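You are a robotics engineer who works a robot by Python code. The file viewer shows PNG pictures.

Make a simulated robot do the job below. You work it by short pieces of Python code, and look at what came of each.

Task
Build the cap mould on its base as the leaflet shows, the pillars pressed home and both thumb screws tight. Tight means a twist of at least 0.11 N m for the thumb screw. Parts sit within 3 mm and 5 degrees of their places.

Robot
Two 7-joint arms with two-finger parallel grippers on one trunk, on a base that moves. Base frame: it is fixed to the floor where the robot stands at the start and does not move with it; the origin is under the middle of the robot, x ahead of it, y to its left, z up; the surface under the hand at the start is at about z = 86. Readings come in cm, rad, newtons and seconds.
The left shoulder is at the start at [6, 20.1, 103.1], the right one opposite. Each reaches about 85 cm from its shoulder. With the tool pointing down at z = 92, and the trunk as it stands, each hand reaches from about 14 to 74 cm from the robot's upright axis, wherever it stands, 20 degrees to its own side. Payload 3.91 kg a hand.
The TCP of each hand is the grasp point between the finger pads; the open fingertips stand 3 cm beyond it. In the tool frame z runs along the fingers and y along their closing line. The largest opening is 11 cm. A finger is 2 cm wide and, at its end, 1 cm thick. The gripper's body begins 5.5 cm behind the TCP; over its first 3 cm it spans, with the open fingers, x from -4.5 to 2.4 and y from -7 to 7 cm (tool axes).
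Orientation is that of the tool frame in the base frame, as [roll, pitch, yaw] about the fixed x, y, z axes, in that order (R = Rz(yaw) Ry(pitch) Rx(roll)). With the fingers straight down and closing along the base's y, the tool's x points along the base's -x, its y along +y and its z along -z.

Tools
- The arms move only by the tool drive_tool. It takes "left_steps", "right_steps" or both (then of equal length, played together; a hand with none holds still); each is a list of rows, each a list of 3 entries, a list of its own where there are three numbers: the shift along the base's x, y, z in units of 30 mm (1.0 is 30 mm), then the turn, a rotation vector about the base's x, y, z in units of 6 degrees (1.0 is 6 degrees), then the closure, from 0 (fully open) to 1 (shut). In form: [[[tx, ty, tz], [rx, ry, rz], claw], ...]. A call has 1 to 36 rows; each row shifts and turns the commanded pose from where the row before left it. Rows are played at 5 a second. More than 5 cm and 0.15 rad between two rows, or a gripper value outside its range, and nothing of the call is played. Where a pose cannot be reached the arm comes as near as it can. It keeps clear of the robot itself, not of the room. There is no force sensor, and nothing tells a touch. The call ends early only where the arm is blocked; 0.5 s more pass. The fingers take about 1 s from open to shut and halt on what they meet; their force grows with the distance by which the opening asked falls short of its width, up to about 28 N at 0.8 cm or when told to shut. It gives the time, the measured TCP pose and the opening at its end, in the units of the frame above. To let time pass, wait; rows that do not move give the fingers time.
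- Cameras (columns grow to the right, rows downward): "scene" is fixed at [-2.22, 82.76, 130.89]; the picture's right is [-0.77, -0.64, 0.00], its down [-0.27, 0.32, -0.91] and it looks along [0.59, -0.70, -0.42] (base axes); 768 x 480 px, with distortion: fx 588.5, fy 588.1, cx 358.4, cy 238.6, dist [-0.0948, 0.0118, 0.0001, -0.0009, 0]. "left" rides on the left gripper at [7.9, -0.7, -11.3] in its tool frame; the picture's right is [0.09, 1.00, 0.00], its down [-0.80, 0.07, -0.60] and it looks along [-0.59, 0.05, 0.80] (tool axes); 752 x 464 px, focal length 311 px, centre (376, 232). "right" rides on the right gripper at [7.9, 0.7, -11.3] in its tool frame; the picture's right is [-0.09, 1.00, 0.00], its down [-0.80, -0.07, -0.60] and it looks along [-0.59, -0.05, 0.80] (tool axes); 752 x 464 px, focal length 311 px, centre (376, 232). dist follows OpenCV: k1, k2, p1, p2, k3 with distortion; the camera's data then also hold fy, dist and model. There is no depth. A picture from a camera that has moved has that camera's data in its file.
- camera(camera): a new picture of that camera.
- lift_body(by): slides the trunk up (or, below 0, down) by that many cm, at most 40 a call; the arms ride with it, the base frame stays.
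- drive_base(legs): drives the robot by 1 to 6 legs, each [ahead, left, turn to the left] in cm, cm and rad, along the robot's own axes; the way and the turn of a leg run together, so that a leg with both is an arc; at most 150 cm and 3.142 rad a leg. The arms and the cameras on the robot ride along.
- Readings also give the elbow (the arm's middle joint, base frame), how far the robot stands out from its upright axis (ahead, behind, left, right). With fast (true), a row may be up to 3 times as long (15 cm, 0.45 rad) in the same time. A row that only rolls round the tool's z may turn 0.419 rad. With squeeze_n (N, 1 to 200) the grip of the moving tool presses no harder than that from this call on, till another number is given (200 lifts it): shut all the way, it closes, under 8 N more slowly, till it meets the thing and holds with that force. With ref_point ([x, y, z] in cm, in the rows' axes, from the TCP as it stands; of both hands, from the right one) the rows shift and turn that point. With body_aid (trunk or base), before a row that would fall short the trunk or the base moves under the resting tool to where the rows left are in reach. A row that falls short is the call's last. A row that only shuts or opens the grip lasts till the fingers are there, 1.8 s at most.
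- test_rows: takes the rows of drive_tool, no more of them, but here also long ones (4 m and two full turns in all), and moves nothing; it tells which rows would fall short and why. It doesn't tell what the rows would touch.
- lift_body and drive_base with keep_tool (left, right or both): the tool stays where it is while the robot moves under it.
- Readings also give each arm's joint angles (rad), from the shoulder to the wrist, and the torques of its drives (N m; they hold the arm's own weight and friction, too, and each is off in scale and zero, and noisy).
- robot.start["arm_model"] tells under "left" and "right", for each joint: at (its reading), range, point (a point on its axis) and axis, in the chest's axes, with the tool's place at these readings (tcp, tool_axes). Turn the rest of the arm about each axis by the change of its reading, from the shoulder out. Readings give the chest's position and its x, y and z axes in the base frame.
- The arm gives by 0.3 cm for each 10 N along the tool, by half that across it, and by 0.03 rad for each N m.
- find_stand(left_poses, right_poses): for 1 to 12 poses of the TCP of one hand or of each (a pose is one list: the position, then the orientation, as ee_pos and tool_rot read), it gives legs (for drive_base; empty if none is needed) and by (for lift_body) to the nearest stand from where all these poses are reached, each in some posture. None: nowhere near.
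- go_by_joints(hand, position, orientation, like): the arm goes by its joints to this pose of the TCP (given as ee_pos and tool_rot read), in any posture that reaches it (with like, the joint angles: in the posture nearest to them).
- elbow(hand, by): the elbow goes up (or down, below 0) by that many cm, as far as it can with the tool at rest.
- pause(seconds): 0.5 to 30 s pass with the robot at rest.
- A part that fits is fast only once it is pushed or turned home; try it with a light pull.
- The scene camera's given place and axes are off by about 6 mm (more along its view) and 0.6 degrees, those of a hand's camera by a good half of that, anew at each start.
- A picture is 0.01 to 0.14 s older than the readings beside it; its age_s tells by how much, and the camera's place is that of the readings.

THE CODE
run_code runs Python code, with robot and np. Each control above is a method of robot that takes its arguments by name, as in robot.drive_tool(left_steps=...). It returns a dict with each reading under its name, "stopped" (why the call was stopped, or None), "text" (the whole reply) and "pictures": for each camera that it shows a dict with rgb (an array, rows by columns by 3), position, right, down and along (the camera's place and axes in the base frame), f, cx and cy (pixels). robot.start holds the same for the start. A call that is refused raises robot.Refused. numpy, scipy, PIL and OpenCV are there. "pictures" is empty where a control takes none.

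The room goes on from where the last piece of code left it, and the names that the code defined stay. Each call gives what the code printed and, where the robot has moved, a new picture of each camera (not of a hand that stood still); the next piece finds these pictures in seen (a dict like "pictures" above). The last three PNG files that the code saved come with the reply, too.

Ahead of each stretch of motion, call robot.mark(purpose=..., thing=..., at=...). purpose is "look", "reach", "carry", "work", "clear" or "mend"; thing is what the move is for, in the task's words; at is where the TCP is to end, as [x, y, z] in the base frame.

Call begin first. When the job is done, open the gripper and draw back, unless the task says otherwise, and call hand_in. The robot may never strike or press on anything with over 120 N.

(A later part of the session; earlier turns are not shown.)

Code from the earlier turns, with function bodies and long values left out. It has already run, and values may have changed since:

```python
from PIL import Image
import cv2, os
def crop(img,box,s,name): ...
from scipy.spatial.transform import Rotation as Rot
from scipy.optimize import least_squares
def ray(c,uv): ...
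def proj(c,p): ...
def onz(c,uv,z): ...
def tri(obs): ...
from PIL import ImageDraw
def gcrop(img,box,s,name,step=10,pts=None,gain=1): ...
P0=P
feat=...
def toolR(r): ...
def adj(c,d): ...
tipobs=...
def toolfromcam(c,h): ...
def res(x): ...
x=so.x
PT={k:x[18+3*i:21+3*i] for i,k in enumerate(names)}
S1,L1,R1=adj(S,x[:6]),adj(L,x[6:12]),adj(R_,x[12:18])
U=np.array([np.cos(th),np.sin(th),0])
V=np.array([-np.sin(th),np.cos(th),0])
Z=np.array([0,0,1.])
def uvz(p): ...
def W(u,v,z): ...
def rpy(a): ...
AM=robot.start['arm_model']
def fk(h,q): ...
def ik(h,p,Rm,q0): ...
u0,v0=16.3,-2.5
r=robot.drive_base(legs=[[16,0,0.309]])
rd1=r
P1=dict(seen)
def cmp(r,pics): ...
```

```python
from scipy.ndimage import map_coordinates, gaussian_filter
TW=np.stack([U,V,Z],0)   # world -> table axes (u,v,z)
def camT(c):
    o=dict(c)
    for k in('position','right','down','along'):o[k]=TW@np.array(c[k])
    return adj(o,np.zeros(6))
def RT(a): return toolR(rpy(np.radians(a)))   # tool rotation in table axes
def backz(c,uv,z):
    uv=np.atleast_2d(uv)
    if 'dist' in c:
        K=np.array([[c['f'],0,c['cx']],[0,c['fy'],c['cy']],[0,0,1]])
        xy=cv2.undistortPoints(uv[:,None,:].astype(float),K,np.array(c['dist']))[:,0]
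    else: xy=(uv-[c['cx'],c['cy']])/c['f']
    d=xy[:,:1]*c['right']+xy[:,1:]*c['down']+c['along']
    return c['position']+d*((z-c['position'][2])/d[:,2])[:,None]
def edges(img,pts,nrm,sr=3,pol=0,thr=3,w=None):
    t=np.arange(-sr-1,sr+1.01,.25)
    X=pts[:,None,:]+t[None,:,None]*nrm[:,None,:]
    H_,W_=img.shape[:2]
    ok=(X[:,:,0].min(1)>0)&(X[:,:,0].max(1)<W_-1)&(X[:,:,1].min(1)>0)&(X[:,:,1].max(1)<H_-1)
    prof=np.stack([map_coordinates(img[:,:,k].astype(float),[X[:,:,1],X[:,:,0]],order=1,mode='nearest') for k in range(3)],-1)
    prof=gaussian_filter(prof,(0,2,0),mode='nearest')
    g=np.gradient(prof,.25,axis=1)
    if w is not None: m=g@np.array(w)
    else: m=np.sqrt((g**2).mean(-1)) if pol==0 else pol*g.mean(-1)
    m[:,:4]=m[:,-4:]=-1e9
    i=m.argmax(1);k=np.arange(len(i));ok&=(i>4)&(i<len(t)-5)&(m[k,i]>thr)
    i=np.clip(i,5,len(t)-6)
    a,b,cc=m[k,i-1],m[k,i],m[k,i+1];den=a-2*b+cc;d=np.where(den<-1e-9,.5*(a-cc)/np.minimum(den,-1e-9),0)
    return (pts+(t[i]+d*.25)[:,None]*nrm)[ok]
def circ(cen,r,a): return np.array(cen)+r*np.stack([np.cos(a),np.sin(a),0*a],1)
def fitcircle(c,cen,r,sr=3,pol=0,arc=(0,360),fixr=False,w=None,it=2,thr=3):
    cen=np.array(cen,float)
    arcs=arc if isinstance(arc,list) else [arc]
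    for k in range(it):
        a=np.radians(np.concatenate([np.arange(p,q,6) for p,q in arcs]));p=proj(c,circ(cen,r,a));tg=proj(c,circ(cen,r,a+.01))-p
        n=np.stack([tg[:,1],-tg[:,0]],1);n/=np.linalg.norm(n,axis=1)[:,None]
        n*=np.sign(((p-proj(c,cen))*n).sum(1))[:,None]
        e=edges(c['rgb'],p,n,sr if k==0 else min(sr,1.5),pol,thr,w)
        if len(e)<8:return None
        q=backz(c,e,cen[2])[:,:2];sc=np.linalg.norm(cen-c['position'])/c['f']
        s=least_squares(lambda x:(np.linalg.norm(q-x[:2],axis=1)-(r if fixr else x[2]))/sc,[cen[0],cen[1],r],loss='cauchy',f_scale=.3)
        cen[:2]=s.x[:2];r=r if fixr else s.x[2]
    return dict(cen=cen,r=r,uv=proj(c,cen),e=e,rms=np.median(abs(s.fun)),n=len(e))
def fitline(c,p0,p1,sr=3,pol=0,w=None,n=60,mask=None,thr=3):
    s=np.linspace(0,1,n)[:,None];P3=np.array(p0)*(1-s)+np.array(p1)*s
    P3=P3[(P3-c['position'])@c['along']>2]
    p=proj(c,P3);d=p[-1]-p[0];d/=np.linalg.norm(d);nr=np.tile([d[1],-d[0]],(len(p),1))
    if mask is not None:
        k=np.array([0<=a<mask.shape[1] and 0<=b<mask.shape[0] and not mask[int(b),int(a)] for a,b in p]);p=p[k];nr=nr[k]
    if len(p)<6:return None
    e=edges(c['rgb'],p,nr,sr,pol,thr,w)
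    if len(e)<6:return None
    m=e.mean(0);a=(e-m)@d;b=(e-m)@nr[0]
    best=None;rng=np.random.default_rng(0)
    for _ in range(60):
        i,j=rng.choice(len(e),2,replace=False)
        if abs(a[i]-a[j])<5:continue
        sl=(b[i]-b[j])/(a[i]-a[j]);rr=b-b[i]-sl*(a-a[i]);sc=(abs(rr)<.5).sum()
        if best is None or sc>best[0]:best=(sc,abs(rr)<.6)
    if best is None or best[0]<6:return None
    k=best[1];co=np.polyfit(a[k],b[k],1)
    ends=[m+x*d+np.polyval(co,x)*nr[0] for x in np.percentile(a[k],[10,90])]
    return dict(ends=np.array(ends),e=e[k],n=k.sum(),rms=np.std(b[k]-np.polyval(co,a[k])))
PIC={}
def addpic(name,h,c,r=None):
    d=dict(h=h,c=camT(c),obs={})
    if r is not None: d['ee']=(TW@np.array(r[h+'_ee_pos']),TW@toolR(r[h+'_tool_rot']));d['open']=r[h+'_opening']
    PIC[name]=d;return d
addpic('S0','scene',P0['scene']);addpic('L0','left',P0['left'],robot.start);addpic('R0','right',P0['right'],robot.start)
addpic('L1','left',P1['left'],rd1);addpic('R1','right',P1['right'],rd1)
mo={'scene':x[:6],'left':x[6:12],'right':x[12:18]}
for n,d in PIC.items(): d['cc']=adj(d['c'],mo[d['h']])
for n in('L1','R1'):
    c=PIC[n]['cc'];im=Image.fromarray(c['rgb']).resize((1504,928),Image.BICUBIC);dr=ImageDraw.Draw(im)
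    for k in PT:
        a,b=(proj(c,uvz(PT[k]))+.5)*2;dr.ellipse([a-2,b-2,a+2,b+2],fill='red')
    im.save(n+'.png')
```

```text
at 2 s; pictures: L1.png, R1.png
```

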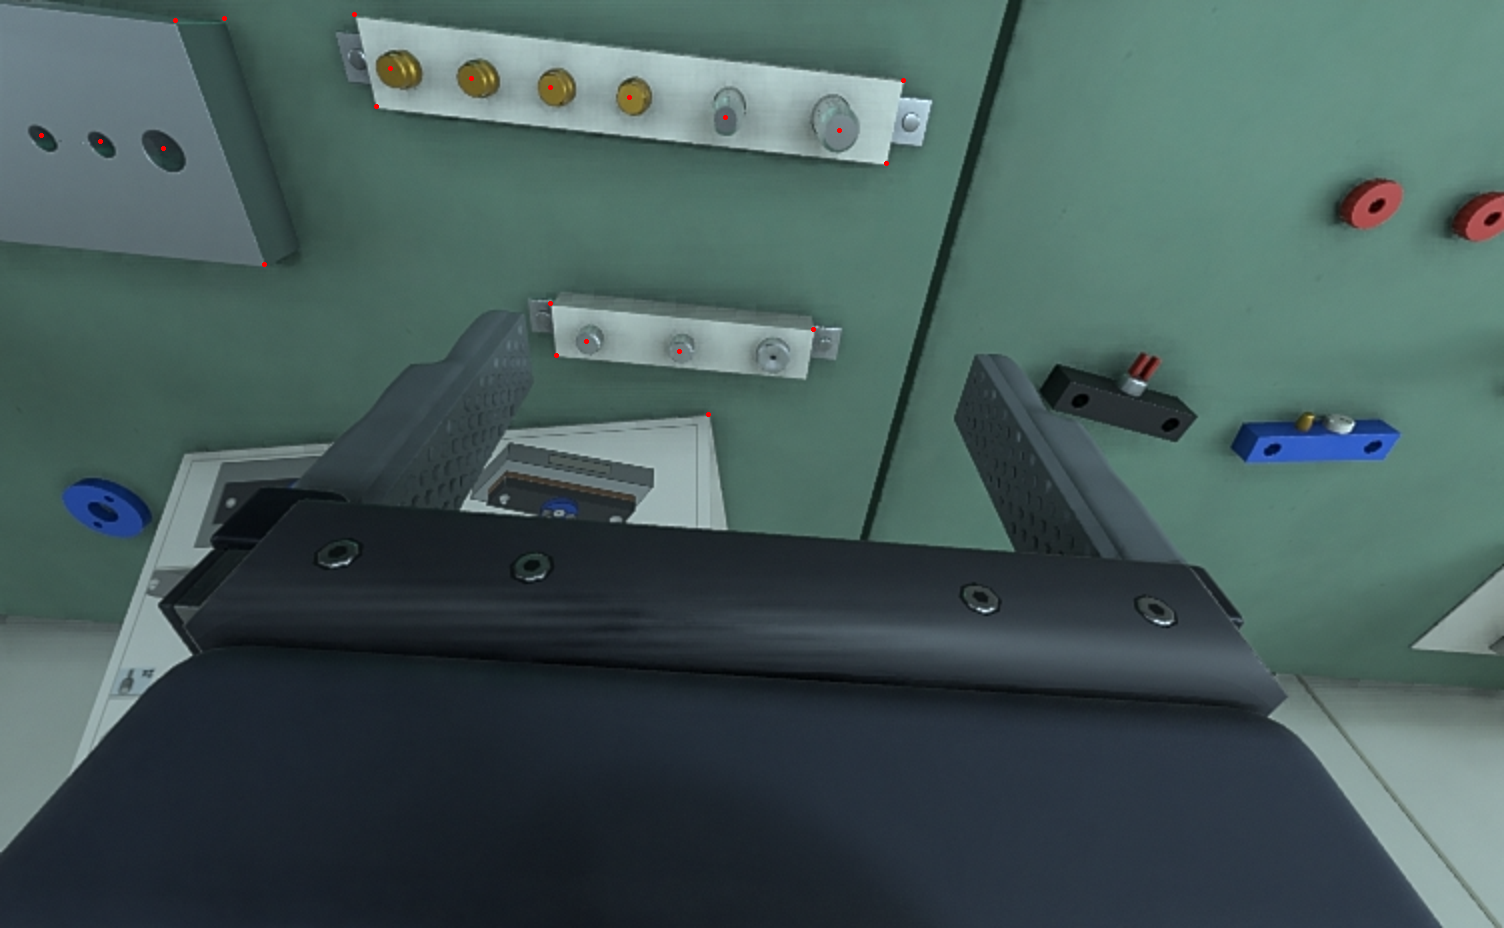

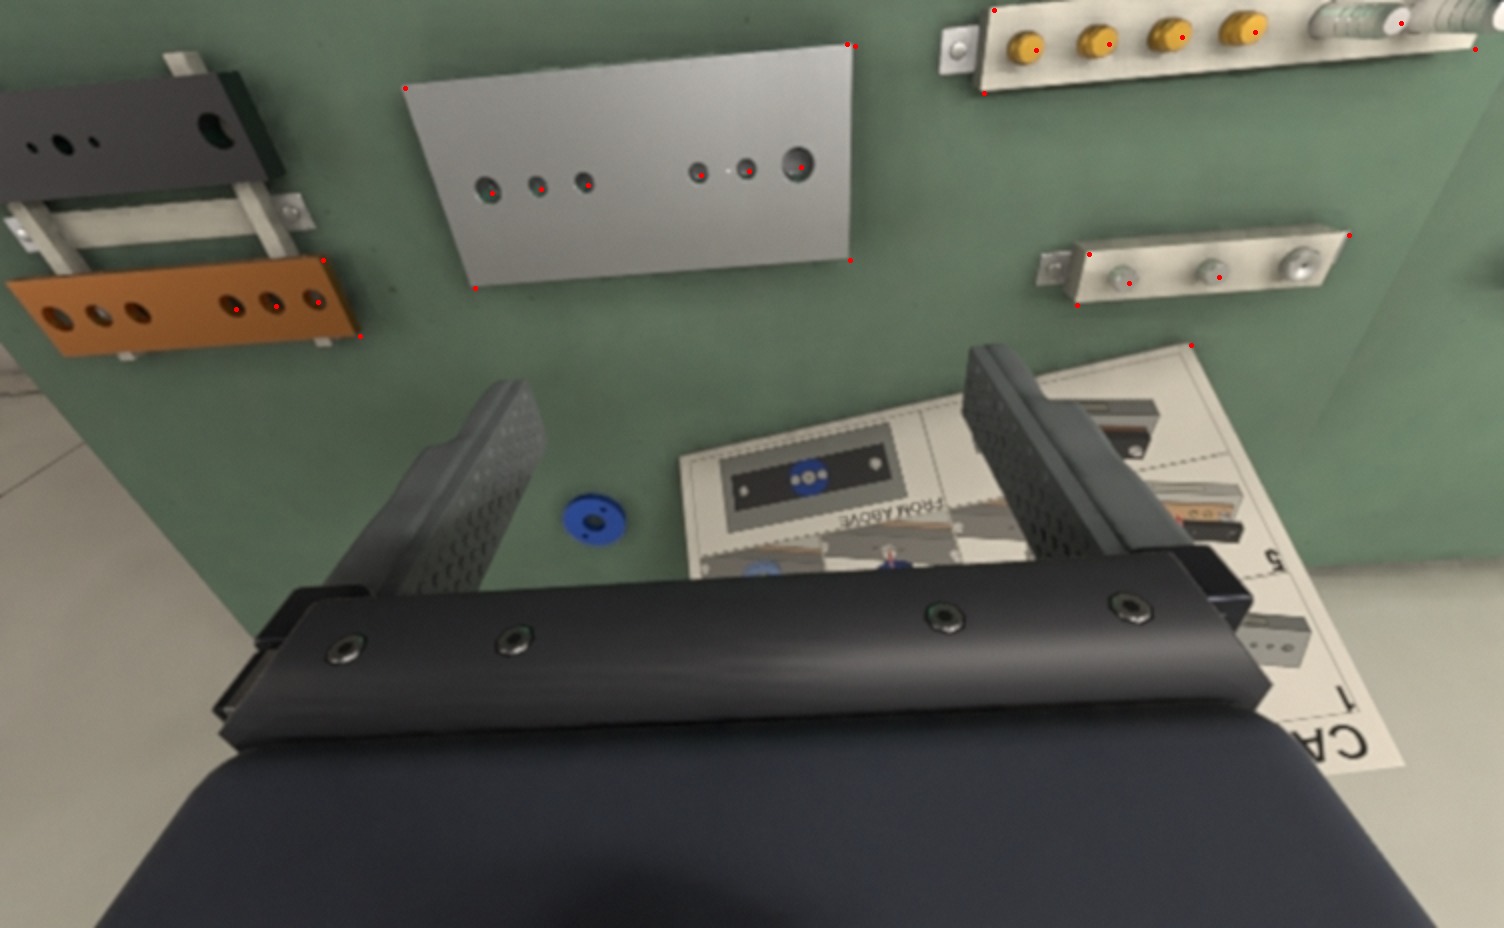

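```python
M=dict(Bu=53.11,Bv=-5.12,Ba=0,Bz=89.47,BL=13.1,BW=6.0,ha=9.87,hb=6.65,hc=3.62,
 Au=48.2,Av=30,Aa=0,Az=88.03,AL=14,AW=2.01,Cu=62.28,Cv=32.93,Ca=0,Cz=88.4,CL=8.5,CW=1.87,
 Ou=59.65,Ov=-40.55,Oa=0,Oz=88.03,OL=11.7,OW=2.85,Ku=48.65,Kv=-40.8,Ka=0,Kz=88.83,KL=11.7,KW=2.85,kd=2.0,
 cz=89.78,p1z=93,p2z=93,sz=89.72,bz=89.3)
for n,k in dict(c1='c1',c2='c2',c3='c3',c4='c4',p1='pthick',p2='pthin',s1='s1',s2='s2').items():
    M[n+'u'],M[n+'v'],_=uvz(PT[k])
M['bu'],M['bv']=62.28,38.9
def loc(m,o,a,b,dz=0):
    c,s=np.cos(m[o+'a']),np.sin(m[o+'a']);return np.array([m[o+'u']+c*a-s*b,m[o+'v']+s*a+c*b,m[o+'z']+dz])
FP={};RAD={};FL={}
for i,(k,s) in enumerate([('ha',1),('hb',1),('hc',1),('hc',-1),('hb',-1),('ha',-1)]):
    FP['h%d'%(i+1)]=lambda m,k=k,s=s:loc(m,'B',0,s*m[k]);RAD['h%d'%(i+1)]=[1.03,.6,.6,.6,.6,.8][i]
    FP['o%d'%(i+1)]=lambda m,k=k,s=s:loc(m,'O',0,s*m[k]);RAD['o%d'%(i+1)]=[.85,.9,.9,.9,.9,1.1][i]
FP['k1']=lambda m:loc(m,'K',0,m['ha']);FP['k2']=lambda m:loc(m,'K',0,-m['ha']);FP['k0']=lambda m:loc(m,'K',0,0)
FP['k3']=lambda m:loc(m,'K',0,m['kd']);FP['k4']=lambda m:loc(m,'K',0,-m['kd']);RAD.update(k1=1.1,k2=.85,k0=.6,k3=.3,k4=.3)
for n in('c1','c2','c3','c4','p1','p2','s1','s2','b'):
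    zk={'c':'cz','s':'sz','b':'bz'}.get(n[0],n+'z');FP[n]=lambda m,n=n,zk=zk:np.array([m[n+'u'],m[n+'v'],m[zk]])
for o in 'BACOK':
    for nm,(a,b,c_,d) in dict(f=(-1,-1,-1,1),b=(1,-1,1,1),l=(-1,1,1,1),r=(-1,-1,1,-1)).items():
        FL[o+nm]=lambda m,o=o,a=a,b=b,c_=c_,d=d:(loc(m,o,a*m[o+'W'],b*m[o+'L']),loc(m,o,c_*m[o+'W'],d*m[o+'L']))
def nomount(h):
    s=-1 if h=='left' else 1;a=np.radians(5)*s;t=np.radians(36.5)
    Rz=Rot.from_euler('z',a).as_matrix()
    return Rz@np.array([7.9,0,-11.3]),Rz@np.array([[0,1,0],[-np.cos(t),0,-np.sin(t)],[-np.sin(t),0,np.cos(t)]]).T
def mount(h,d):
    p,A=nomount(h);return p+A@d[:3],A@Rot.from_rotvec(d[3:]).as_matrix()
def mkcam(c0,p,A):
    o=dict(c0);o.update(position=p,right=A[:,0],down=A[:,1],along=A[:,2]);return o
def toolcam(c0,h,p,Rt,d=None):
    mp,mA=mount(h,mo[h] if d is None else d);return mkcam(c0,p+Rt@mp,Rt@mA)
def given_tool(d):
    c=d['c'];mp,mA=nomount(d['h']);Rt=np.stack([c['right'],c['down'],c['along']],1)@mA.T;return c['position']-Rt@mp,Rt
def gmask(d):
    c=d['c'];h=d['h'];m=np.zeros(c['rgb'].shape[:2],np.uint8)
    if h=='scene':return m
    cc=toolcam(c,h,np.zeros(3),np.eye(3));w=d['open']/2
    for s in(1,-1):
        pts=[[a*1.25,s*(w+b),z] for a in(1,-1) for b,z in((-.05,3.15),(1.3,3.15),(-.05,-5.5),(2.3,-5.5),(2.1,.3))]
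        cv2.fillConvexPoly(m,cv2.convexHull(proj(cc,pts).astype(np.int32)),1)
    poly=[[75,300],[105,265],[135,240],[620,275],[650,350],[752,464],[0,464]] if h=='left' else [[100,360],[140,288],[610,268],[640,345],[720,464],[40,464]]
    cv2.fillPoly(m,[np.array(poly,np.int32)],1);return cv2.dilate(m,np.ones((5,5),np.uint8))
def measure(n,lines='',holes='',sr=3,extra=None):
    d=PIC[n];c=d['cc'];mk=gmask(d)
    if extra is not None:mk=mk|extra
    for k in lines.split():
        p0,p1=FL[k](M);e=(p1-p0)/np.linalg.norm(p1-p0)*.3
        f=fitline(c,p0+e,p1-e,sr,mask=mk,n=120)
        if f is not None and f['n']>=12:d['obs'][k]=f
        else:d['obs'].pop(k,None);print(n,k,'none')
    for k in holes.split():
        f=fitcircle(c,FP[k](M),RAD[k],sr,pol=1)
        if f is not None:d['obs'][k]=f
        else:d['obs'].pop(k,None);print(n,k,'none')
def show(n,name,box=None,s=2,gain=1,more=None):
    d=PIC[n];c=d['cc'];H_,W_=c['rgb'].shape[:2];box=box or(0,0,W_,H_)
    im=Image.fromarray(np.clip(c['rgb']*float(gain),0,255).astype(np.uint8)).crop(box);im=im.resize((int(im.width*s),int(im.height*s)),Image.BICUBIC);dr=ImageDraw.Draw(im)
    def dot(P_,col,r=.8):
        for a,b in (np.atleast_2d(P_)+.5-box[:2])*s:dr.ellipse([a-r,b-r,a+r,b+r],fill=col)
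    for k,f in d['obs'].items():
        if 'e' in f:dot(f['e'],'red')
        if 'uv' in f:dot(f['uv'],'yellow',1.5)
    for col,P3 in (more or []):dot(proj(c,np.atleast_2d(P3)),col,1)
    for u in range((box[0]//20+1)*20,box[2],20):
        X=(u-box[0]+.5)*s; dr.line([X,0,X,8],fill='yellow'); dr.text((X-8,9),str(u),fill='yellow')
    for v in range((box[1]//20+1)*20,box[3],20):
        Y=(v-box[1]+.5)*s; dr.line([0,Y,8,Y],fill='yellow'); dr.text((10,Y-5),str(v),fill='yellow')
    im.save(name)
measure('L0','Bf Br Af Ab Al Ar Cf Cb Cr Of Ob Ol','h4 h5 h6 o1 o2 o3')
measure('R0','Bf Br Bl Bb Af Ab Ar Cf Cb Cr Ob','h1 h2 h3 h4 h5 h6 o1 o2 o3 k2')
measure('L1','Bf Bl Bb Af Ab Al Ar Cf Cb Cl Cr','h1 h2 h3')
measure('R1','Bf Br Bl Bb Ab Ar Cf Cb Cr Cl Of Ob Or Ol Kf Kb Kl','h1 h2 h3 h4 h5 h6 o1 o2 o3 o4 o5 o6 k0 k3 k4',sr=4)
measure('S0','Bf Br Bl Bb Af Ab Al Cf Cb Cl Ob Kb Kf Kl','h1 h2 h3 h4 h5 h6',sr=2)
for n,d in PIC.items(): print(n,{k:(round(f['rms'],2),f['n'])+((round(f['r'],2),) if 'r' in f else ()) for k,f in d['obs'].items()})
show('R1','a.png',(0,0,752,200),2.5);show('S0','b.png',(130,150,510,480),3.5);show('L0','c.png',(0,30,560,290),3)
```

```text
R1 Kf none
S0 {'Bf': (np.float64(0.08), np.int64(119)), 'Br': (np.float64(0.15), np.int64(120)), 'Bl': (np.float64(0.17), np.int64(120)), 'Bb': (np.float64(0.1), np.int64(118)), 'Af': (np.float64(0.1), np.int64(120)), 'Ab': (np.float64(0.15), np.int64(87)), 'Al': (np.float64(0.13), np.int64(120)), 'Cf': (np.float64(0.08), np.int64(120)), 'Cb': (np.float64(0.16), np.int64(100)), 'Cl': (np.float64(0.1), np.int64(120)), 'Ob': (np.float64(0.21), np.int64(110)), 'Kb': (np.float64(0.14), np.int64(111)), 'Kf': (np.float64(0.17), np.int64(111)), 'Kl': (np.float64(0.15), np.int64(88)), 'h1': (np.float64(0.17), 60, np.float64(1.01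)), 'h2': (np.float64(0.14), 60, np.float64(0.62)), 'h3': (np.float64(0.08), 60, np.float64(0.58)), 'h4': (np.float64(0.15), 60, np.float64(0.6)), 'h5': (np.float64(0.17), 60, np.float64(0.57)), 'h6': (np.float64(0.12), 60, np.float64(0.81))}
L0 {'Bf': (np.float64(0.14), np.int64(120)), 'Br': (np.float64(0.07), np.int64(116)), 'Af': (np.float64(0.11), np.int64(120)), 'Ab': (np.float64(0.15), np.int64(114)), 'Al': (np.float64(0.14), np.int64(114)), 'Ar': (np.float64(0.1), np.int64(117)), 'Cf': (np.float64(0.14), np.int64(90)), 'Cb': (np.float64(0.14), np.int64(81)), 'Cr': (np.float64(0.1), np.int64(120)), 'Of': (np.float64(0.16), np.int64(30)), 'Ob': (np.float64(0.14), np.int64(80)), 'Ol': (np.float64(0.07), np.int64(117)), 'h4': (np.float64(0.09), 60, np.float64(0.62)), 'h5': (np.float64(0.06), 60, np.float64(0.62)), 'h6': (np.float64(0.08), 60, np.float64(0.8)), 'o1': (np.float64(0.07), 60, np.float64(0.79)), 'o2': (np.float64(0.06), 60, np.float64(0.86)), 'o3': (np.float64(0.05), 60, np.float64(0.86))}
R0 {'Bf': (np.float64(0.08), np.int64(120)), 'Br': (np.float64(0.08), np.int64(120)), 'Bl': (np.float64(0.07), np.int64(85)), 'Bb': (np.float64(0.09), np.int64(84)), 'Af': (np.float64(0.06), np.int64(81)), 'Ab': (np.float64(0.07), np.int64(85)), 'Ar': (np.float64(0.07), np.int64(120)), 'Cf': (np.float64(0.1), np.int64(96)), 'Cb': (np.float64(0.08), np.int64(102)), 'Cr': (np.float64(0.08), np.int64(120)), 'Ob': (np.float64(0.18), np.int64(49)), 'h1': (np.float64(0.07), 60, np.float64(0.97)), 'h2': (np.float64(0.09), 60, np.float64(0.57)), 'h3': (np.float64(0.06), 60, np.float64(0.56)), 'h4': (np.float64(0.05), 60, np.float64(0.56)), 'h5': (np.float64(0.06), 60, np.float64(0.57)), 'h6': (np.float64(0.06), 60, np.float64(0.77)), 'o1': (np.float64(0.1), 59, np.float64(0.78)),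 'o2': (np.float64(0.08), 60, np.float64(0.82)), 'o3': (np.float64(0.07), 60, np.float64(0.82)), 'k2': (np.float64(0.05), 60, np.float64(0.72))}
L1 {'Bf': (np.float64(0.15), np.int64(18)), 'Bl': (np.float64(0.14), np.int64(120)), 'Bb': (np.float64(0.14), np.int64(69)), 'Af': (np.float64(0.21), np.int64(118)), 'Ab': (np.float64(0.14), np.int64(120)), 'Al': (np.float64(0.19), np.int64(117)), 'Ar': (np.float64(0.13), np.int64(109)), 'Cf': (np.float64(0.16), np.int64(120)), 'Cb': (np.float64(0.16), np.int64(120)), 'Cl': (np.float64(0.17), np.int64(120)), 'Cr': (np.float64(0.13), np.int64(120)), 'h1': (np.float64(0.08), 60, np.float64(1.03)), 'h2': (np.float64(0.07), 60, np.float64(0.63)), 'h3': (np.float64(0.06), 60, np.float64(0.63))}
R1 {'Bf': (np.float64(0.13), np.int64(118)), 'Br': (np.float64(0.08), np.int64(120)), 'Bl': (np.float64(0.12), np.int64(120)), 'Bb': (np.float64(0.09), np.int64(120)), 'Ab': (np.float64(0.08), np.int64(120)), 'Ar': (np.float64(0.07), np.int64(120)), 'Cf': (np.float64(0.12), np.int64(120)), 'Cb': (np.float64(0.08), np.int64(120)), 'Cr': (np.float64(0.1), np.int64(120)), 'Cl': (np.float64(0.16), np.int64(120)), 'Of': (np.float64(0.18), np.int64(99)), 'Ob': (np.float64(0.13), np.int64(105)), 'Or': (np.float64(0.08), np.int64(82)), 'Ol': (np.float64(0.07), np.int64(120)), 'Kb': (np.float64(0.19), np.int64(16)), 'Kl': (np.float64(0.07), np.int64(119)), 'h1': (np.float64(0.04), 60, np.float64(1.0)), 'h2': (np.float64(0.06), 60, np.float64(0.61)), 'h3': (np.float64(0.06), 60, np.float64(0.61)), 'h4': (np.float64(0.08), 60, np.float64(0.59)), 'h5': (np.float64(0.06), 60, np.float64(0.6)), 'h6': (np.float64(0.08), 60, np.float64(0.8)), 'o1': (np.float64(0.05), 60, np.float64(0.79)), 'o2': (np.float64(0.05), 60, np.float64(0.84)), 'o3': (np.float64(0.04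), 60, np.float64(0.84)), 'o4': (np.float64(0.05), 60, np.float64(0.83)), 'o5': (np.float64(0.05), 60, np.float64(0.85)), 'o6': (np.float64(0.05), 60, np.float64(0.97)), 'k0': (np.float64(0.03), 60, np.float64(0.55)), 'k3': (np.float64(0.05), 60, np.float64(0.27)), 'k4': (np.float64(0.06), 58, np.float64(0.28))}
at 2 s; pictures: a.png, b.png, c.png
```

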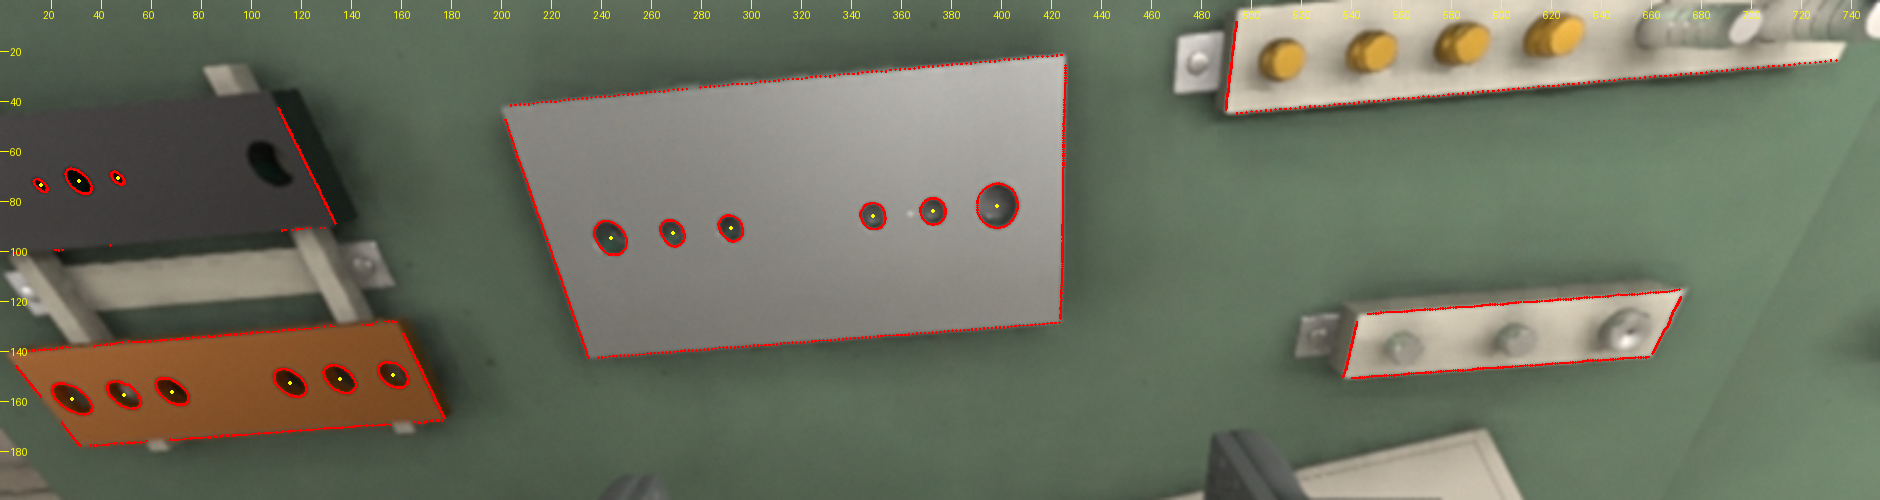

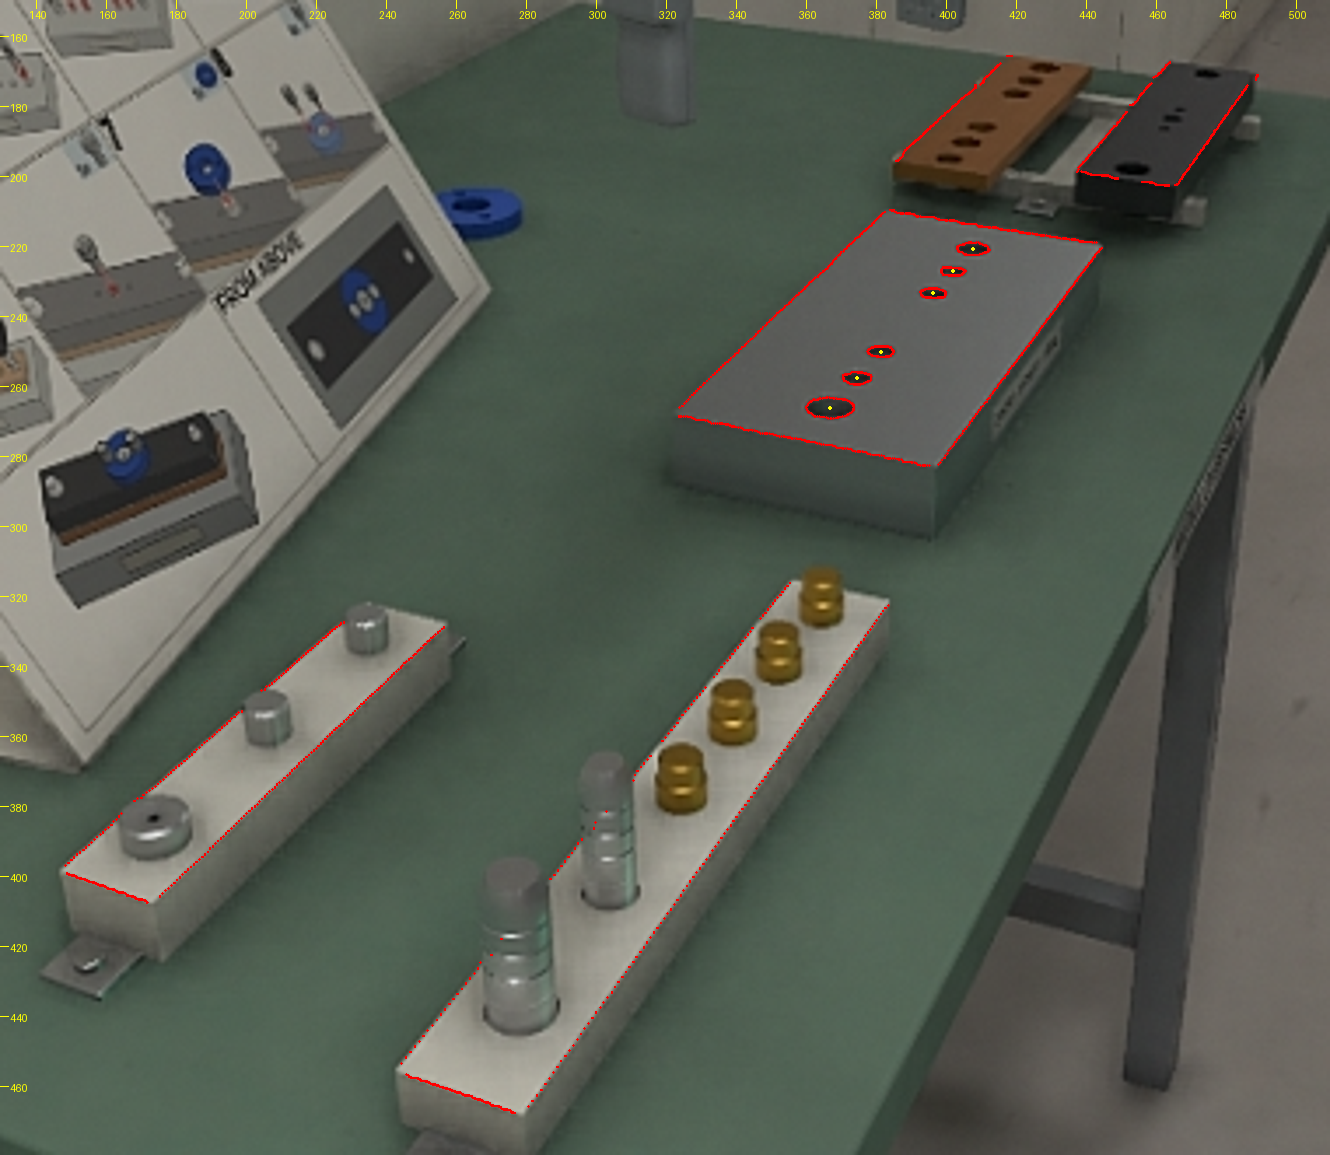

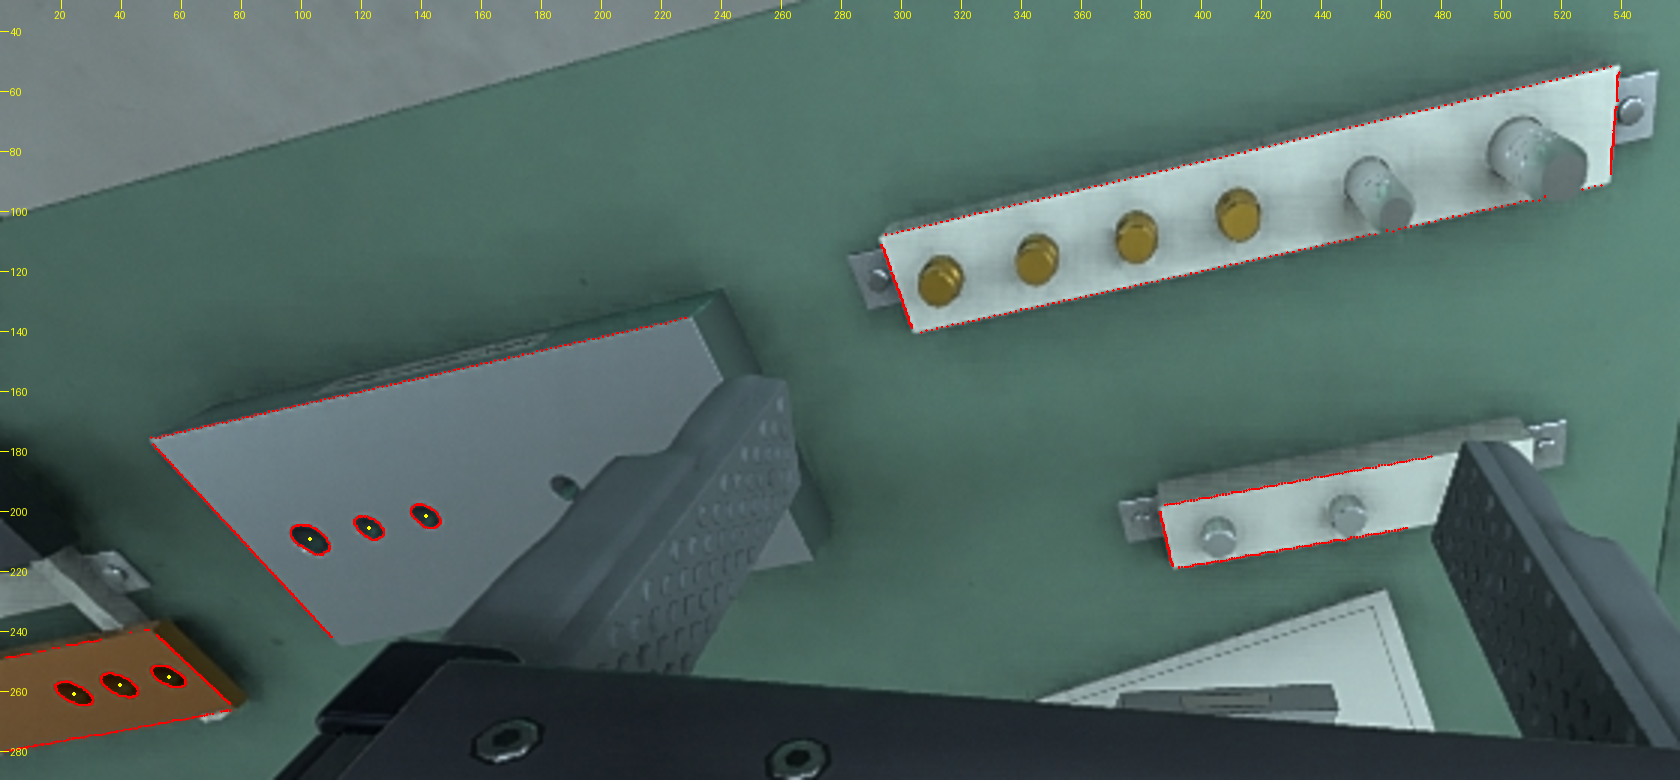

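```python
import time
for k in ('Kb',):PIC['R1']['obs'].pop(k,None)
for k,kk in dict(c1='c1',c2='c2',c3='c3',c4='c4',p1='pthick',p2='pthin',s1='s1',s2='s2').items():
    for a,uv in feat[kk].items(): PIC[a+'0']['obs'][k]=dict(uv=np.array(uv),sig=.6)
PIC['S0']['obs']['b']=dict(uv=np.array((173.3,383.3)),sig=.4);PIC['L1']['obs']['b']=dict(uv=np.array((386.0,178.3)),sig=.4)
PIC['L1']['obs']['p1']=dict(uv=np.array((419.7,65.7)),sig=.6);PIC['L1']['obs']['p2']=dict(uv=np.array((362.3,60.0)),sig=.6)
TIP=np.array([.96,.14,2.97])
TIPO={'left':[(11,sx,sy,uv) for (sx,sy),uv in tipobs['L'].items()],'right':[(11,sx,sy,uv) for (sx,sy),uv in tipobs['R'].items()]}
def obsres(c,obs,m):
    r=[]
    for k,f in obs.items():
        if 'ends' in f:
            p0,p1=FL[k](m);A=np.stack([c['right'],c['down'],c['along']],0)
            n=np.cross(A@(p0-c['position']),A@(p1-c['position']));n/=np.linalg.norm(n[:2])
            if 'xy' not in f:
                e=f['ends']
                if 'dist' in c:
                    K=np.array([[c['f'],0,c['cx']],[0,c['fy'],c['cy']],[0,0,1]]);f['xy']=cv2.undistortPoints(e[:,None,:].astype(float),K,np.array(c['dist']))[:,0]
                else:f['xy']=(e-[c['cx'],c['cy']])/c['f']
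            r.append((f['xy']@n[:2]+n[2])*c['f']/f.get('sig',.3))
        else:r.append((proj(c,FP[k](m))-f['uv'])/f.get('sig',.15))
    return np.concatenate(r) if r else np.zeros(0)
def rv(Rm): return cv2.Rodrigues(Rm)[0].ravel()
def ex(v): return cv2.Rodrigues(np.array(v,float))[0]
def picres(d,t,md,m):
    if d['h']=='scene':
        c=adj(d['c'],md);return obsres(c,d['obs'],m),c,None
    gp,gR=d.setdefault('given',given_tool(d))
    p=gp+t[:3];Rt=ex(t[3:])@gR
    c=toolcam(d['c'],d['h'],p,Rt,md)
    r=[t[:3]/.11,t[3:]/.0022]
    if 'ee' in d:r+=[(p-d['ee'][0])/.11,rv(Rt@d['ee'][1].T)/.0022]
    return np.concatenate(r+[obsres(c,d['obs'],m)]),c,(p,Rt)
def BA(pics=None,free=None,fixmount=False,verbose=True,iters=8):
    global TIP
    pics=pics or list(PIC);free=list(M) if free is None else free
    hp=[n for n in pics if PIC[n]['h']!='scene'];hs=['scene','left','right']
    g0=np.r_[[M[k] for k in free],mo['scene'],mo['left'],mo['right'],TIP];nf=len(free);ng=len(g0)
    g=g0.copy();T={n:PIC[n].get('t',np.zeros(6)).copy() for n in hp}
    def un(g):
        m=dict(M);m.update(zip(free,g[:nf]));return m,{h:g[nf+6*i:nf+6*i+6] for i,h in enumerate(hs)},g[-3:]
    def pri(g):
        m,md,tp=un(g);r=[(g[:nf]-g0[:nf])/3.,md['scene']/[.4,.4,.7,.007,.007,.007]]
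        for h in hs[1:]:
            r.append(md[h]/[.22,.22,.25,.005,.005,.005]);c=toolcam(PIC['L0']['c'],h,np.zeros(3),np.eye(3),md[h])
            for o,sx,sy,uv in TIPO[h]:r.append((proj(c,[sx*tp[0],sy*(o/2+tp[1]),tp[2]])-uv)/.8)
        r.append((tp-[1,.1,3])/[.1,.1,.1])
        if fixmount:r.append((g[nf:]-g0[nf:])/1e-5)
        return np.concatenate(r)
    for it in range(iters):
        N=ng+6*len(hp);Hh=np.zeros((N,N));b=np.zeros(N)
        r0=pri(g);J=np.stack([(pri(g+1e-6*e)-r0)/1e-6 for e in np.eye(ng)],1);Hh[:ng,:ng]+=J.T@J;b[:ng]+=J.T@r0
        for n in pics:
            d=PIC[n];t=T.get(n);m,md,_=un(g);r0=picres(d,t,md[d['h']],m)[0];cols=[];idx=[]
            class Spy(dict):
                def __getitem__(s,k):used.add(k);return dict.__getitem__(s,k)
            used=set();picres(d,t,md[d['h']],Spy(m));hi=hs.index(d['h'])
            for j in [j for j in range(nf) if free[j] in used]+list(range(nf+6*hi,nf+6*hi+6)):
                g2=g.copy();g2[j]+=1e-6;m2,md2,_=un(g2);cols.append((picres(d,t,md2[d['h']],m2)[0]-r0)/1e-6);idx.append(j)
            if t is not None:
                for j in range(6):
                    t2=t.copy();t2[j]+=1e-6;cols.append((picres(d,t2,md[d['h']],m)[0]-r0)/1e-6);idx.append(ng+6*hp.index(n)+j)
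            J=np.stack(cols,1);w=1/(1+(r0/(2.5 if it>1 else 10))**2)
            Hh[np.ix_(idx,idx)]+=J.T@(J*w[:,None]);b[idx]+=J.T@(w*r0)
        dx=-np.linalg.solve(Hh,b);g+=dx[:ng]
        for i,n in enumerate(hp):T[n]+=dx[ng+6*i:ng+6*i+6]
    m,md,TIP=un(g);M.update(m);mo.update({h:v.copy() for h,v in md.items()})
    sd=np.sqrt(np.diag(np.linalg.inv(Hh)))
    for n in pics:
        d=PIC[n]
        if n in T:d['t']=T[n]
        r,d['cc'],d['tool']=picres(d,T.get(n),mo[d['h']],M)
        if verbose:
            bad={k:np.round(obsres(d['cc'],{k:f},M),1).tolist() for k,f in d['obs'].items() if abs(obsres(d['cc'],{k:f},M)).max()>3}
            print(n,'rms %.2f'%np.sqrt((r**2).mean()),T.get(n),bad)
    if verbose:
        print({k:round(float(M[k]),3) for k in free});print(mo,TIP);print('sd',sd[nf:ng].round(4))
t0=time.time();BA();print(time.time()-t0)
```

```text
S0 rms 0.31 None {}
L0 rms 0.29 [-0.07  -0.004  0.061  0.     0.001  0.   ] {}
R0 rms 0.50 [-0.013 -0.033 -0.144 -0.     0.     0.   ] {}
L1 rms 0.46 [-0.181 -0.057 -0.015  0.    -0.    -0.002] {}
R1 rms 0.41 [ 0.07   0.069 -0.014  0.001 -0.    -0.001] {}
{'Bu': 52.996, 'Bv': -5.093, 'Ba': -0.004, 'Bz': 89.65, 'BL': 13.019, 'BW': 5.987, 'ha': 9.794, 'hb': 6.594, 'hc': 3.598, 'Au': 48.159, 'Av': 29.919, 'Aa': -0.004, 'Az': 88.053, 'AL': 14.022, 'AW': 2.019, 'Cu': 62.163, 'Cv': 32.869, 'Ca': -0.004, 'Cz': 88.482, 'CL': 8.535, 'CW': 1.821, 'Ou': 59.364, 'Ov': -40.131, 'Oa': -0.004, 'Oz': 88.454, 'OL': 11.536, 'OW': 2.919, 'Ku': 48.392, 'Kv': -40.1, 'Ka': -0.003, 'Kz': 89.44, 'KL': 11.53, 'KW': 2.907, 'kd': 1.997, 'cz': 89.835, 'p1z': 93.004, 'p2z': 92.986, 'sz': 89.778, 'bz': 89.273, 'c1u': 48.056, 'c1v': 17.986, 'c2u': 48.102, 'c2v': 21.938, 'c3u': 48.122, 'c3v': 25.909, 'c4u': 48.159, 'c4v': 29.865, 'p1u': 48.176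, 'p1v': 40.42, 'p2u': 48.193, 'p2v': 34.918, 's1u': 62.106, 's1v': 26.816, 's2u': 62.165, 's2v': 32.817, 'bu': 62.228, 'bv': 38.858}
{'scene': array([-0.562,  0.223,  1.248,  0.005,  0.   , -0.007]), 'left': array([ 0.115,  0.256,  0.116, -0.005, -0.003, -0.007]), 'right': array([ 0.091, -0.278, -0.154,  0.004,  0.002, -0.004])} [0.963 0.149 2.98 ]
sd [0.159 0.191 0.202 0.002 0.002 0.002 0.038 0.066 0.141 0.002 0.002 0.002 0.036 0.066 0.144 0.002 0.002 0.002 0.018 0.053 0.092]
3.4733214378356934
at 2 s; pictures: none, as the robot has not moved
```

```python
cur={'left':list(PIC['L1']['tool']),'right':list(PIC['R1']['tool'])};grip={'left':11.,'right':11.}
def alpha(Rt): return np.degrees(np.arctan2(-Rt[1,0],-Rt[0,0]))
def tilt(Rt): return rv(Rt@RT(alpha(Rt)).T)[:2]
alf={h:alpha(cur[h][1]) for h in cur}
for h in cur:print(cur[h][0],alf[h],tilt(cur[h][1]))
def state(h): return np.r_[cur[h][0],alf[h],tilt(cur[h][1]),grip[h]]
def pose(s): return s[:3].copy(),ex([s[4],s[5],0])@RT(s[3])
def wp(s,p=None,z=None,a=None,o=None,tl=None,d=None):
    s=s.copy()
    if p is not None:s[:len(p)]=p
    if d is not None:s[:len(d)]+=d
    if z is not None:s[2]=z
    if a is not None:s[3]=a
    if tl is not None:s[4:6]=tl
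    if o is not None:s[6]=o
    return s
def path(ss,vmax=4.,amax=7.8,rad=2.5,n=None,ease=2.):
    ss=[np.array(s,float) for s in ss]
    def ln(d):return max(np.linalg.norm(d[:3])/vmax,np.linalg.norm([d[3],*np.degrees(d[4:6])])/amax,1e-6)
    pts=[ss[0]]
    for i in range(1,len(ss)-1):
        a,b=ss[i-1]-ss[i],ss[i+1]-ss[i];la,lb=np.linalg.norm(a[:3])+1e-9,np.linalg.norm(b[:3])+1e-9
        p0,p2=ss[i]+a*min(.5,rad/la),ss[i]+b*min(.5,rad/lb)
        pts+=[(1-t)**2*p0+2*t*(1-t)*ss[i]+t*t*p2 for t in np.linspace(0,1,9)]
    pts=np.array(pts+[ss[-1]]);s=np.r_[0,np.cumsum([ln(d) for d in np.diff(pts,axis=0)])]
    n=n or max(2,int(np.ceil(s[-1]+ease)));k=np.arange(n)+.5
    v=np.minimum(1,np.minimum(k,n-k)/max(ease,1e-6));q=np.cumsum(v)/v.sum()*s[-1]
    return [np.array([np.interp(x,s,pts[:,j]) for j in range(7)]) for x in q]
def torows(h,sl):
    p,Rt=cur[h];rows=[]
    for s in sl:
        p2,R2=pose(s);rows.append([(TW.T@(p2-p)/3).tolist(),(np.degrees(TW.T@rv(R2@Rt.T))/6).tolist(),float(np.clip(1-s[6]/11,0,1))]);p,Rt=p2,R2
    return rows
LOG=[]
def go(left=None,right=None,test=False,**kw):
    sl={h:list(s) for h,s in(('left',left),('right',right)) if s is not None};n=max(map(len,sl.values()))
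    for h in sl:sl[h]+=[sl[h][-1]]*(n-len(sl[h]))
    a={h+'_steps':torows(h,sl[h]) for h in sl}
    if test:print(n,robot.test_rows(**a)['text']);return
    r=robot.drive_tool(**a,**kw);LOG.append(r)
    for h in sl:
        s=sl[h][-1];cur[h]=list(pose(s));alf[h]=s[3];grip[h]=s[6]
        Rm=TW@toolR(r[h+'_tool_rot'])
        print(h,'aim',s[:4],'ee-aim',TW@np.array(r[h+'_ee_pos'])-s[:3],'rot',rv(Rm@cur[h][1].T),'open',r[h+'_opening'],'q',r[h+'_joint angles'],'tq',r[h+'_joint torques'])
    print('t',r['time_s'],'stopped',r['stopped'],'chest z',r['chest position'][2])
    if r['stopped']:print(r['text'])
    return r
def mark(purpose,thing,s): robot.mark(purpose=purpose,thing=thing,at=[round(float(v),1) for v in TW.T@np.array(s[:3])])
A0=np.degrees(-.004)
sL=state('left');sR=state('right')
gL=wp(sL,p=[48.19,40.42,97.5],a=-90+A0,o=4,tl=[0,0]);gR=wp(sR,p=[M['Ou'],M['Ov'],100],a=-90+A0,o=8,tl=[0,0])
pl=path([sL,gL],n=15);pr=path([sR,gR],n=15)
go(pl,pr,test=True)
```

```text
[ 51.126  36.624 115.055] 0.17986294166532557 [-0.003  0.002]
[ 53.354   1.825 120.363] 0.1641826533028443 [-0.001  0.004]
15 every row is in reach
at 2 s; pictures: scene
```

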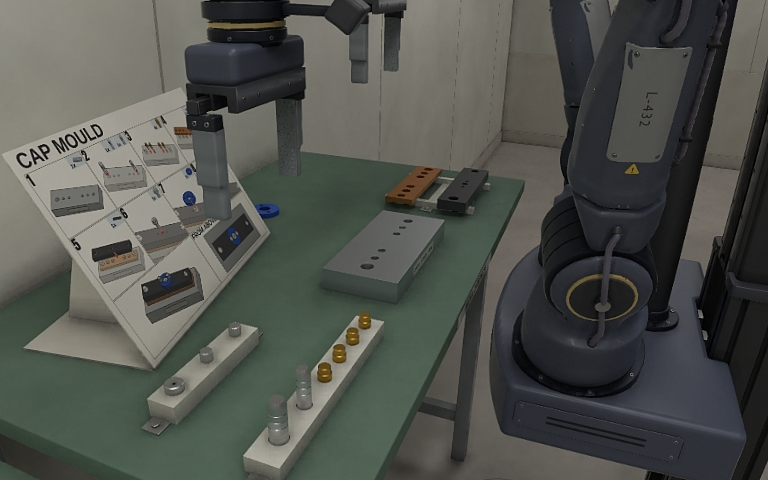

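```python
mark('reach','thick pillar',gL)
r=go(pl,pr)
print(r['pictures'].keys())
```

```text
left aim [ 48.19   40.42   97.5   -90.229] ee-aim [-0.023 -0.234  0.06 ] rot [ 0.005 -0.004  0.004] open 3.97 q [0.342, 0.056, -0.211, 1.908, -0.34, 1.011, -1.967] tq [-2.85, -8.11, 2.35, -4.63, -0.05, -0.01, 0.05]
right aim [ 59.364 -40.131 100.    -90.229] ee-aim [-0.251 -0.089  0.   ] rot [-0.005 -0.001  0.001] open 7.98 q [-0.243, 0.328, -0.665, 1.623, -0.143, 1.122, 1.246] tq [-3.68, -9.12, 0.92, -5.94, -0.02, -0.07, -0.03]
t 6.8 stopped None chest z 103.03
dict_keys([])
at 7 s; pictures: scene, right, left
```

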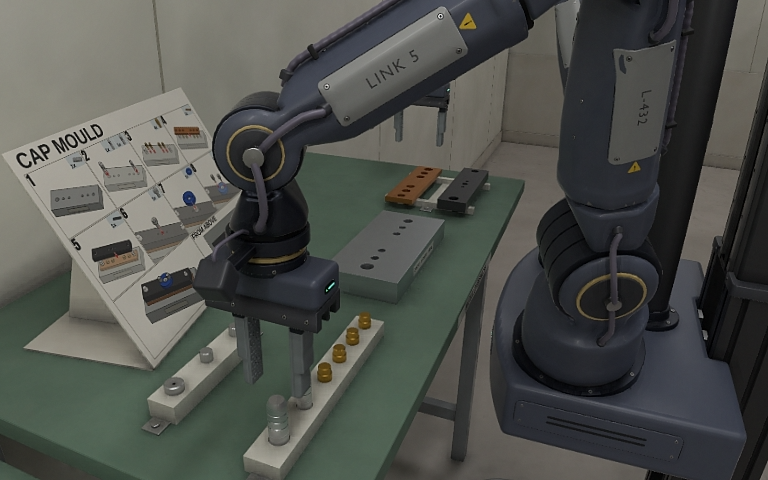

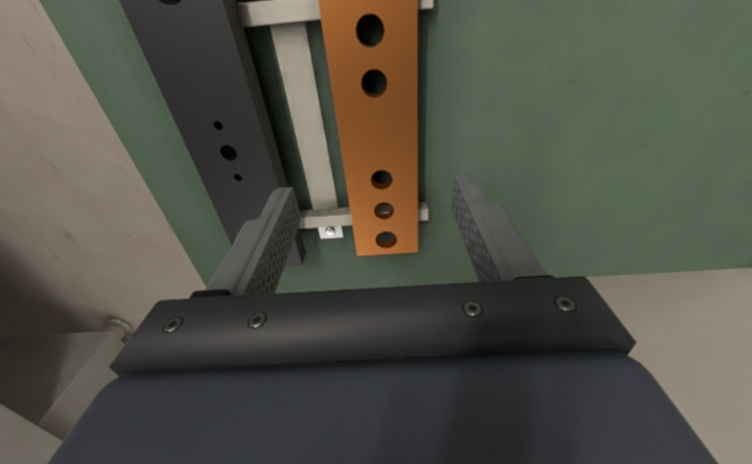

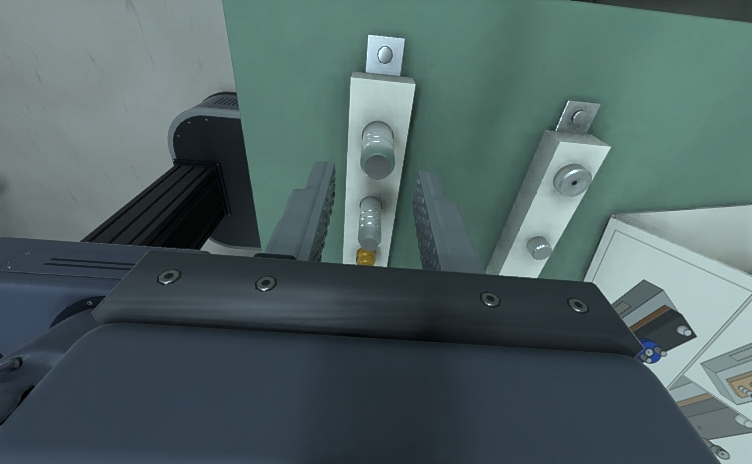

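```python
def newpic(n,h,r=None,c=None):
    d=addpic(n,h,c or seen[h],r if r is not None else LOG[-1]);gp,gR=d.setdefault('given',given_tool(d))
    p=(gp+d['ee'][0])/2;Rt=ex(rv(d['ee'][1]@gR.T)/2)@gR
    d['t']=np.r_[p-gp,rv(Rt@gR.T)];d['cc']=toolcam(d['c'],h,p,Rt);d['tool']=(p,Rt);d['aim']=state(h);return d
def pnp(n,verbose=True):
    d=PIC[n];s=least_squares(lambda t:picres(d,t,mo[d['h']],M)[0],d['t'],loss='soft_l1',f_scale=2,x_scale=[.1]*3+[.002]*3)
    d['t']=s.x;r,d['cc'],d['tool']=picres(d,s.x,mo[d['h']],M);p,Rt=d['tool']
    if verbose:
        bad={k:np.round(obsres(d['cc'],{k:f},M),1).tolist() for k,f in d['obs'].items() if abs(obsres(d['cc'],{k:f},M)).max()>2.5}
        print(n,'rms %.2f'%np.sqrt((r**2).mean()),'tool',p,'alpha %.2f'%alpha(Rt),'tilt',tilt(Rt).round(4),'-aim',p-d['aim'][:3],bad)
newpic('L2','left');newpic('R2','right')
measure('L2','Af Ab Al Cf Cb Cl','',sr=5)
measure('R2','Of Ob Or Kf Kb','o2 o3 o4 o5 o6 k0 k3 k4',sr=5)
pnp('L2');pnp('R2')
show('L2','a.png',(300,20,640,290),4.5,more=[('cyan',FP[k](M)) for k in('p1','p2','b','s2','c4')])
show('R2','b.png',(110,0,500,290),4,gain=1.4)
```

```text
L2 rms 0.52 tool [48.087 40.222 97.516] alpha -89.94 tilt [ 0.005 -0.003] -aim [-0.103 -0.198  0.016] {}
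R2 rms 0.82 tool [ 59.097 -40.355  99.977] alpha -90.02 tilt [-0.007 -0.   ] -aim [-0.267 -0.224 -0.023] {}
at 7 s; pictures: a.png, b.png
```

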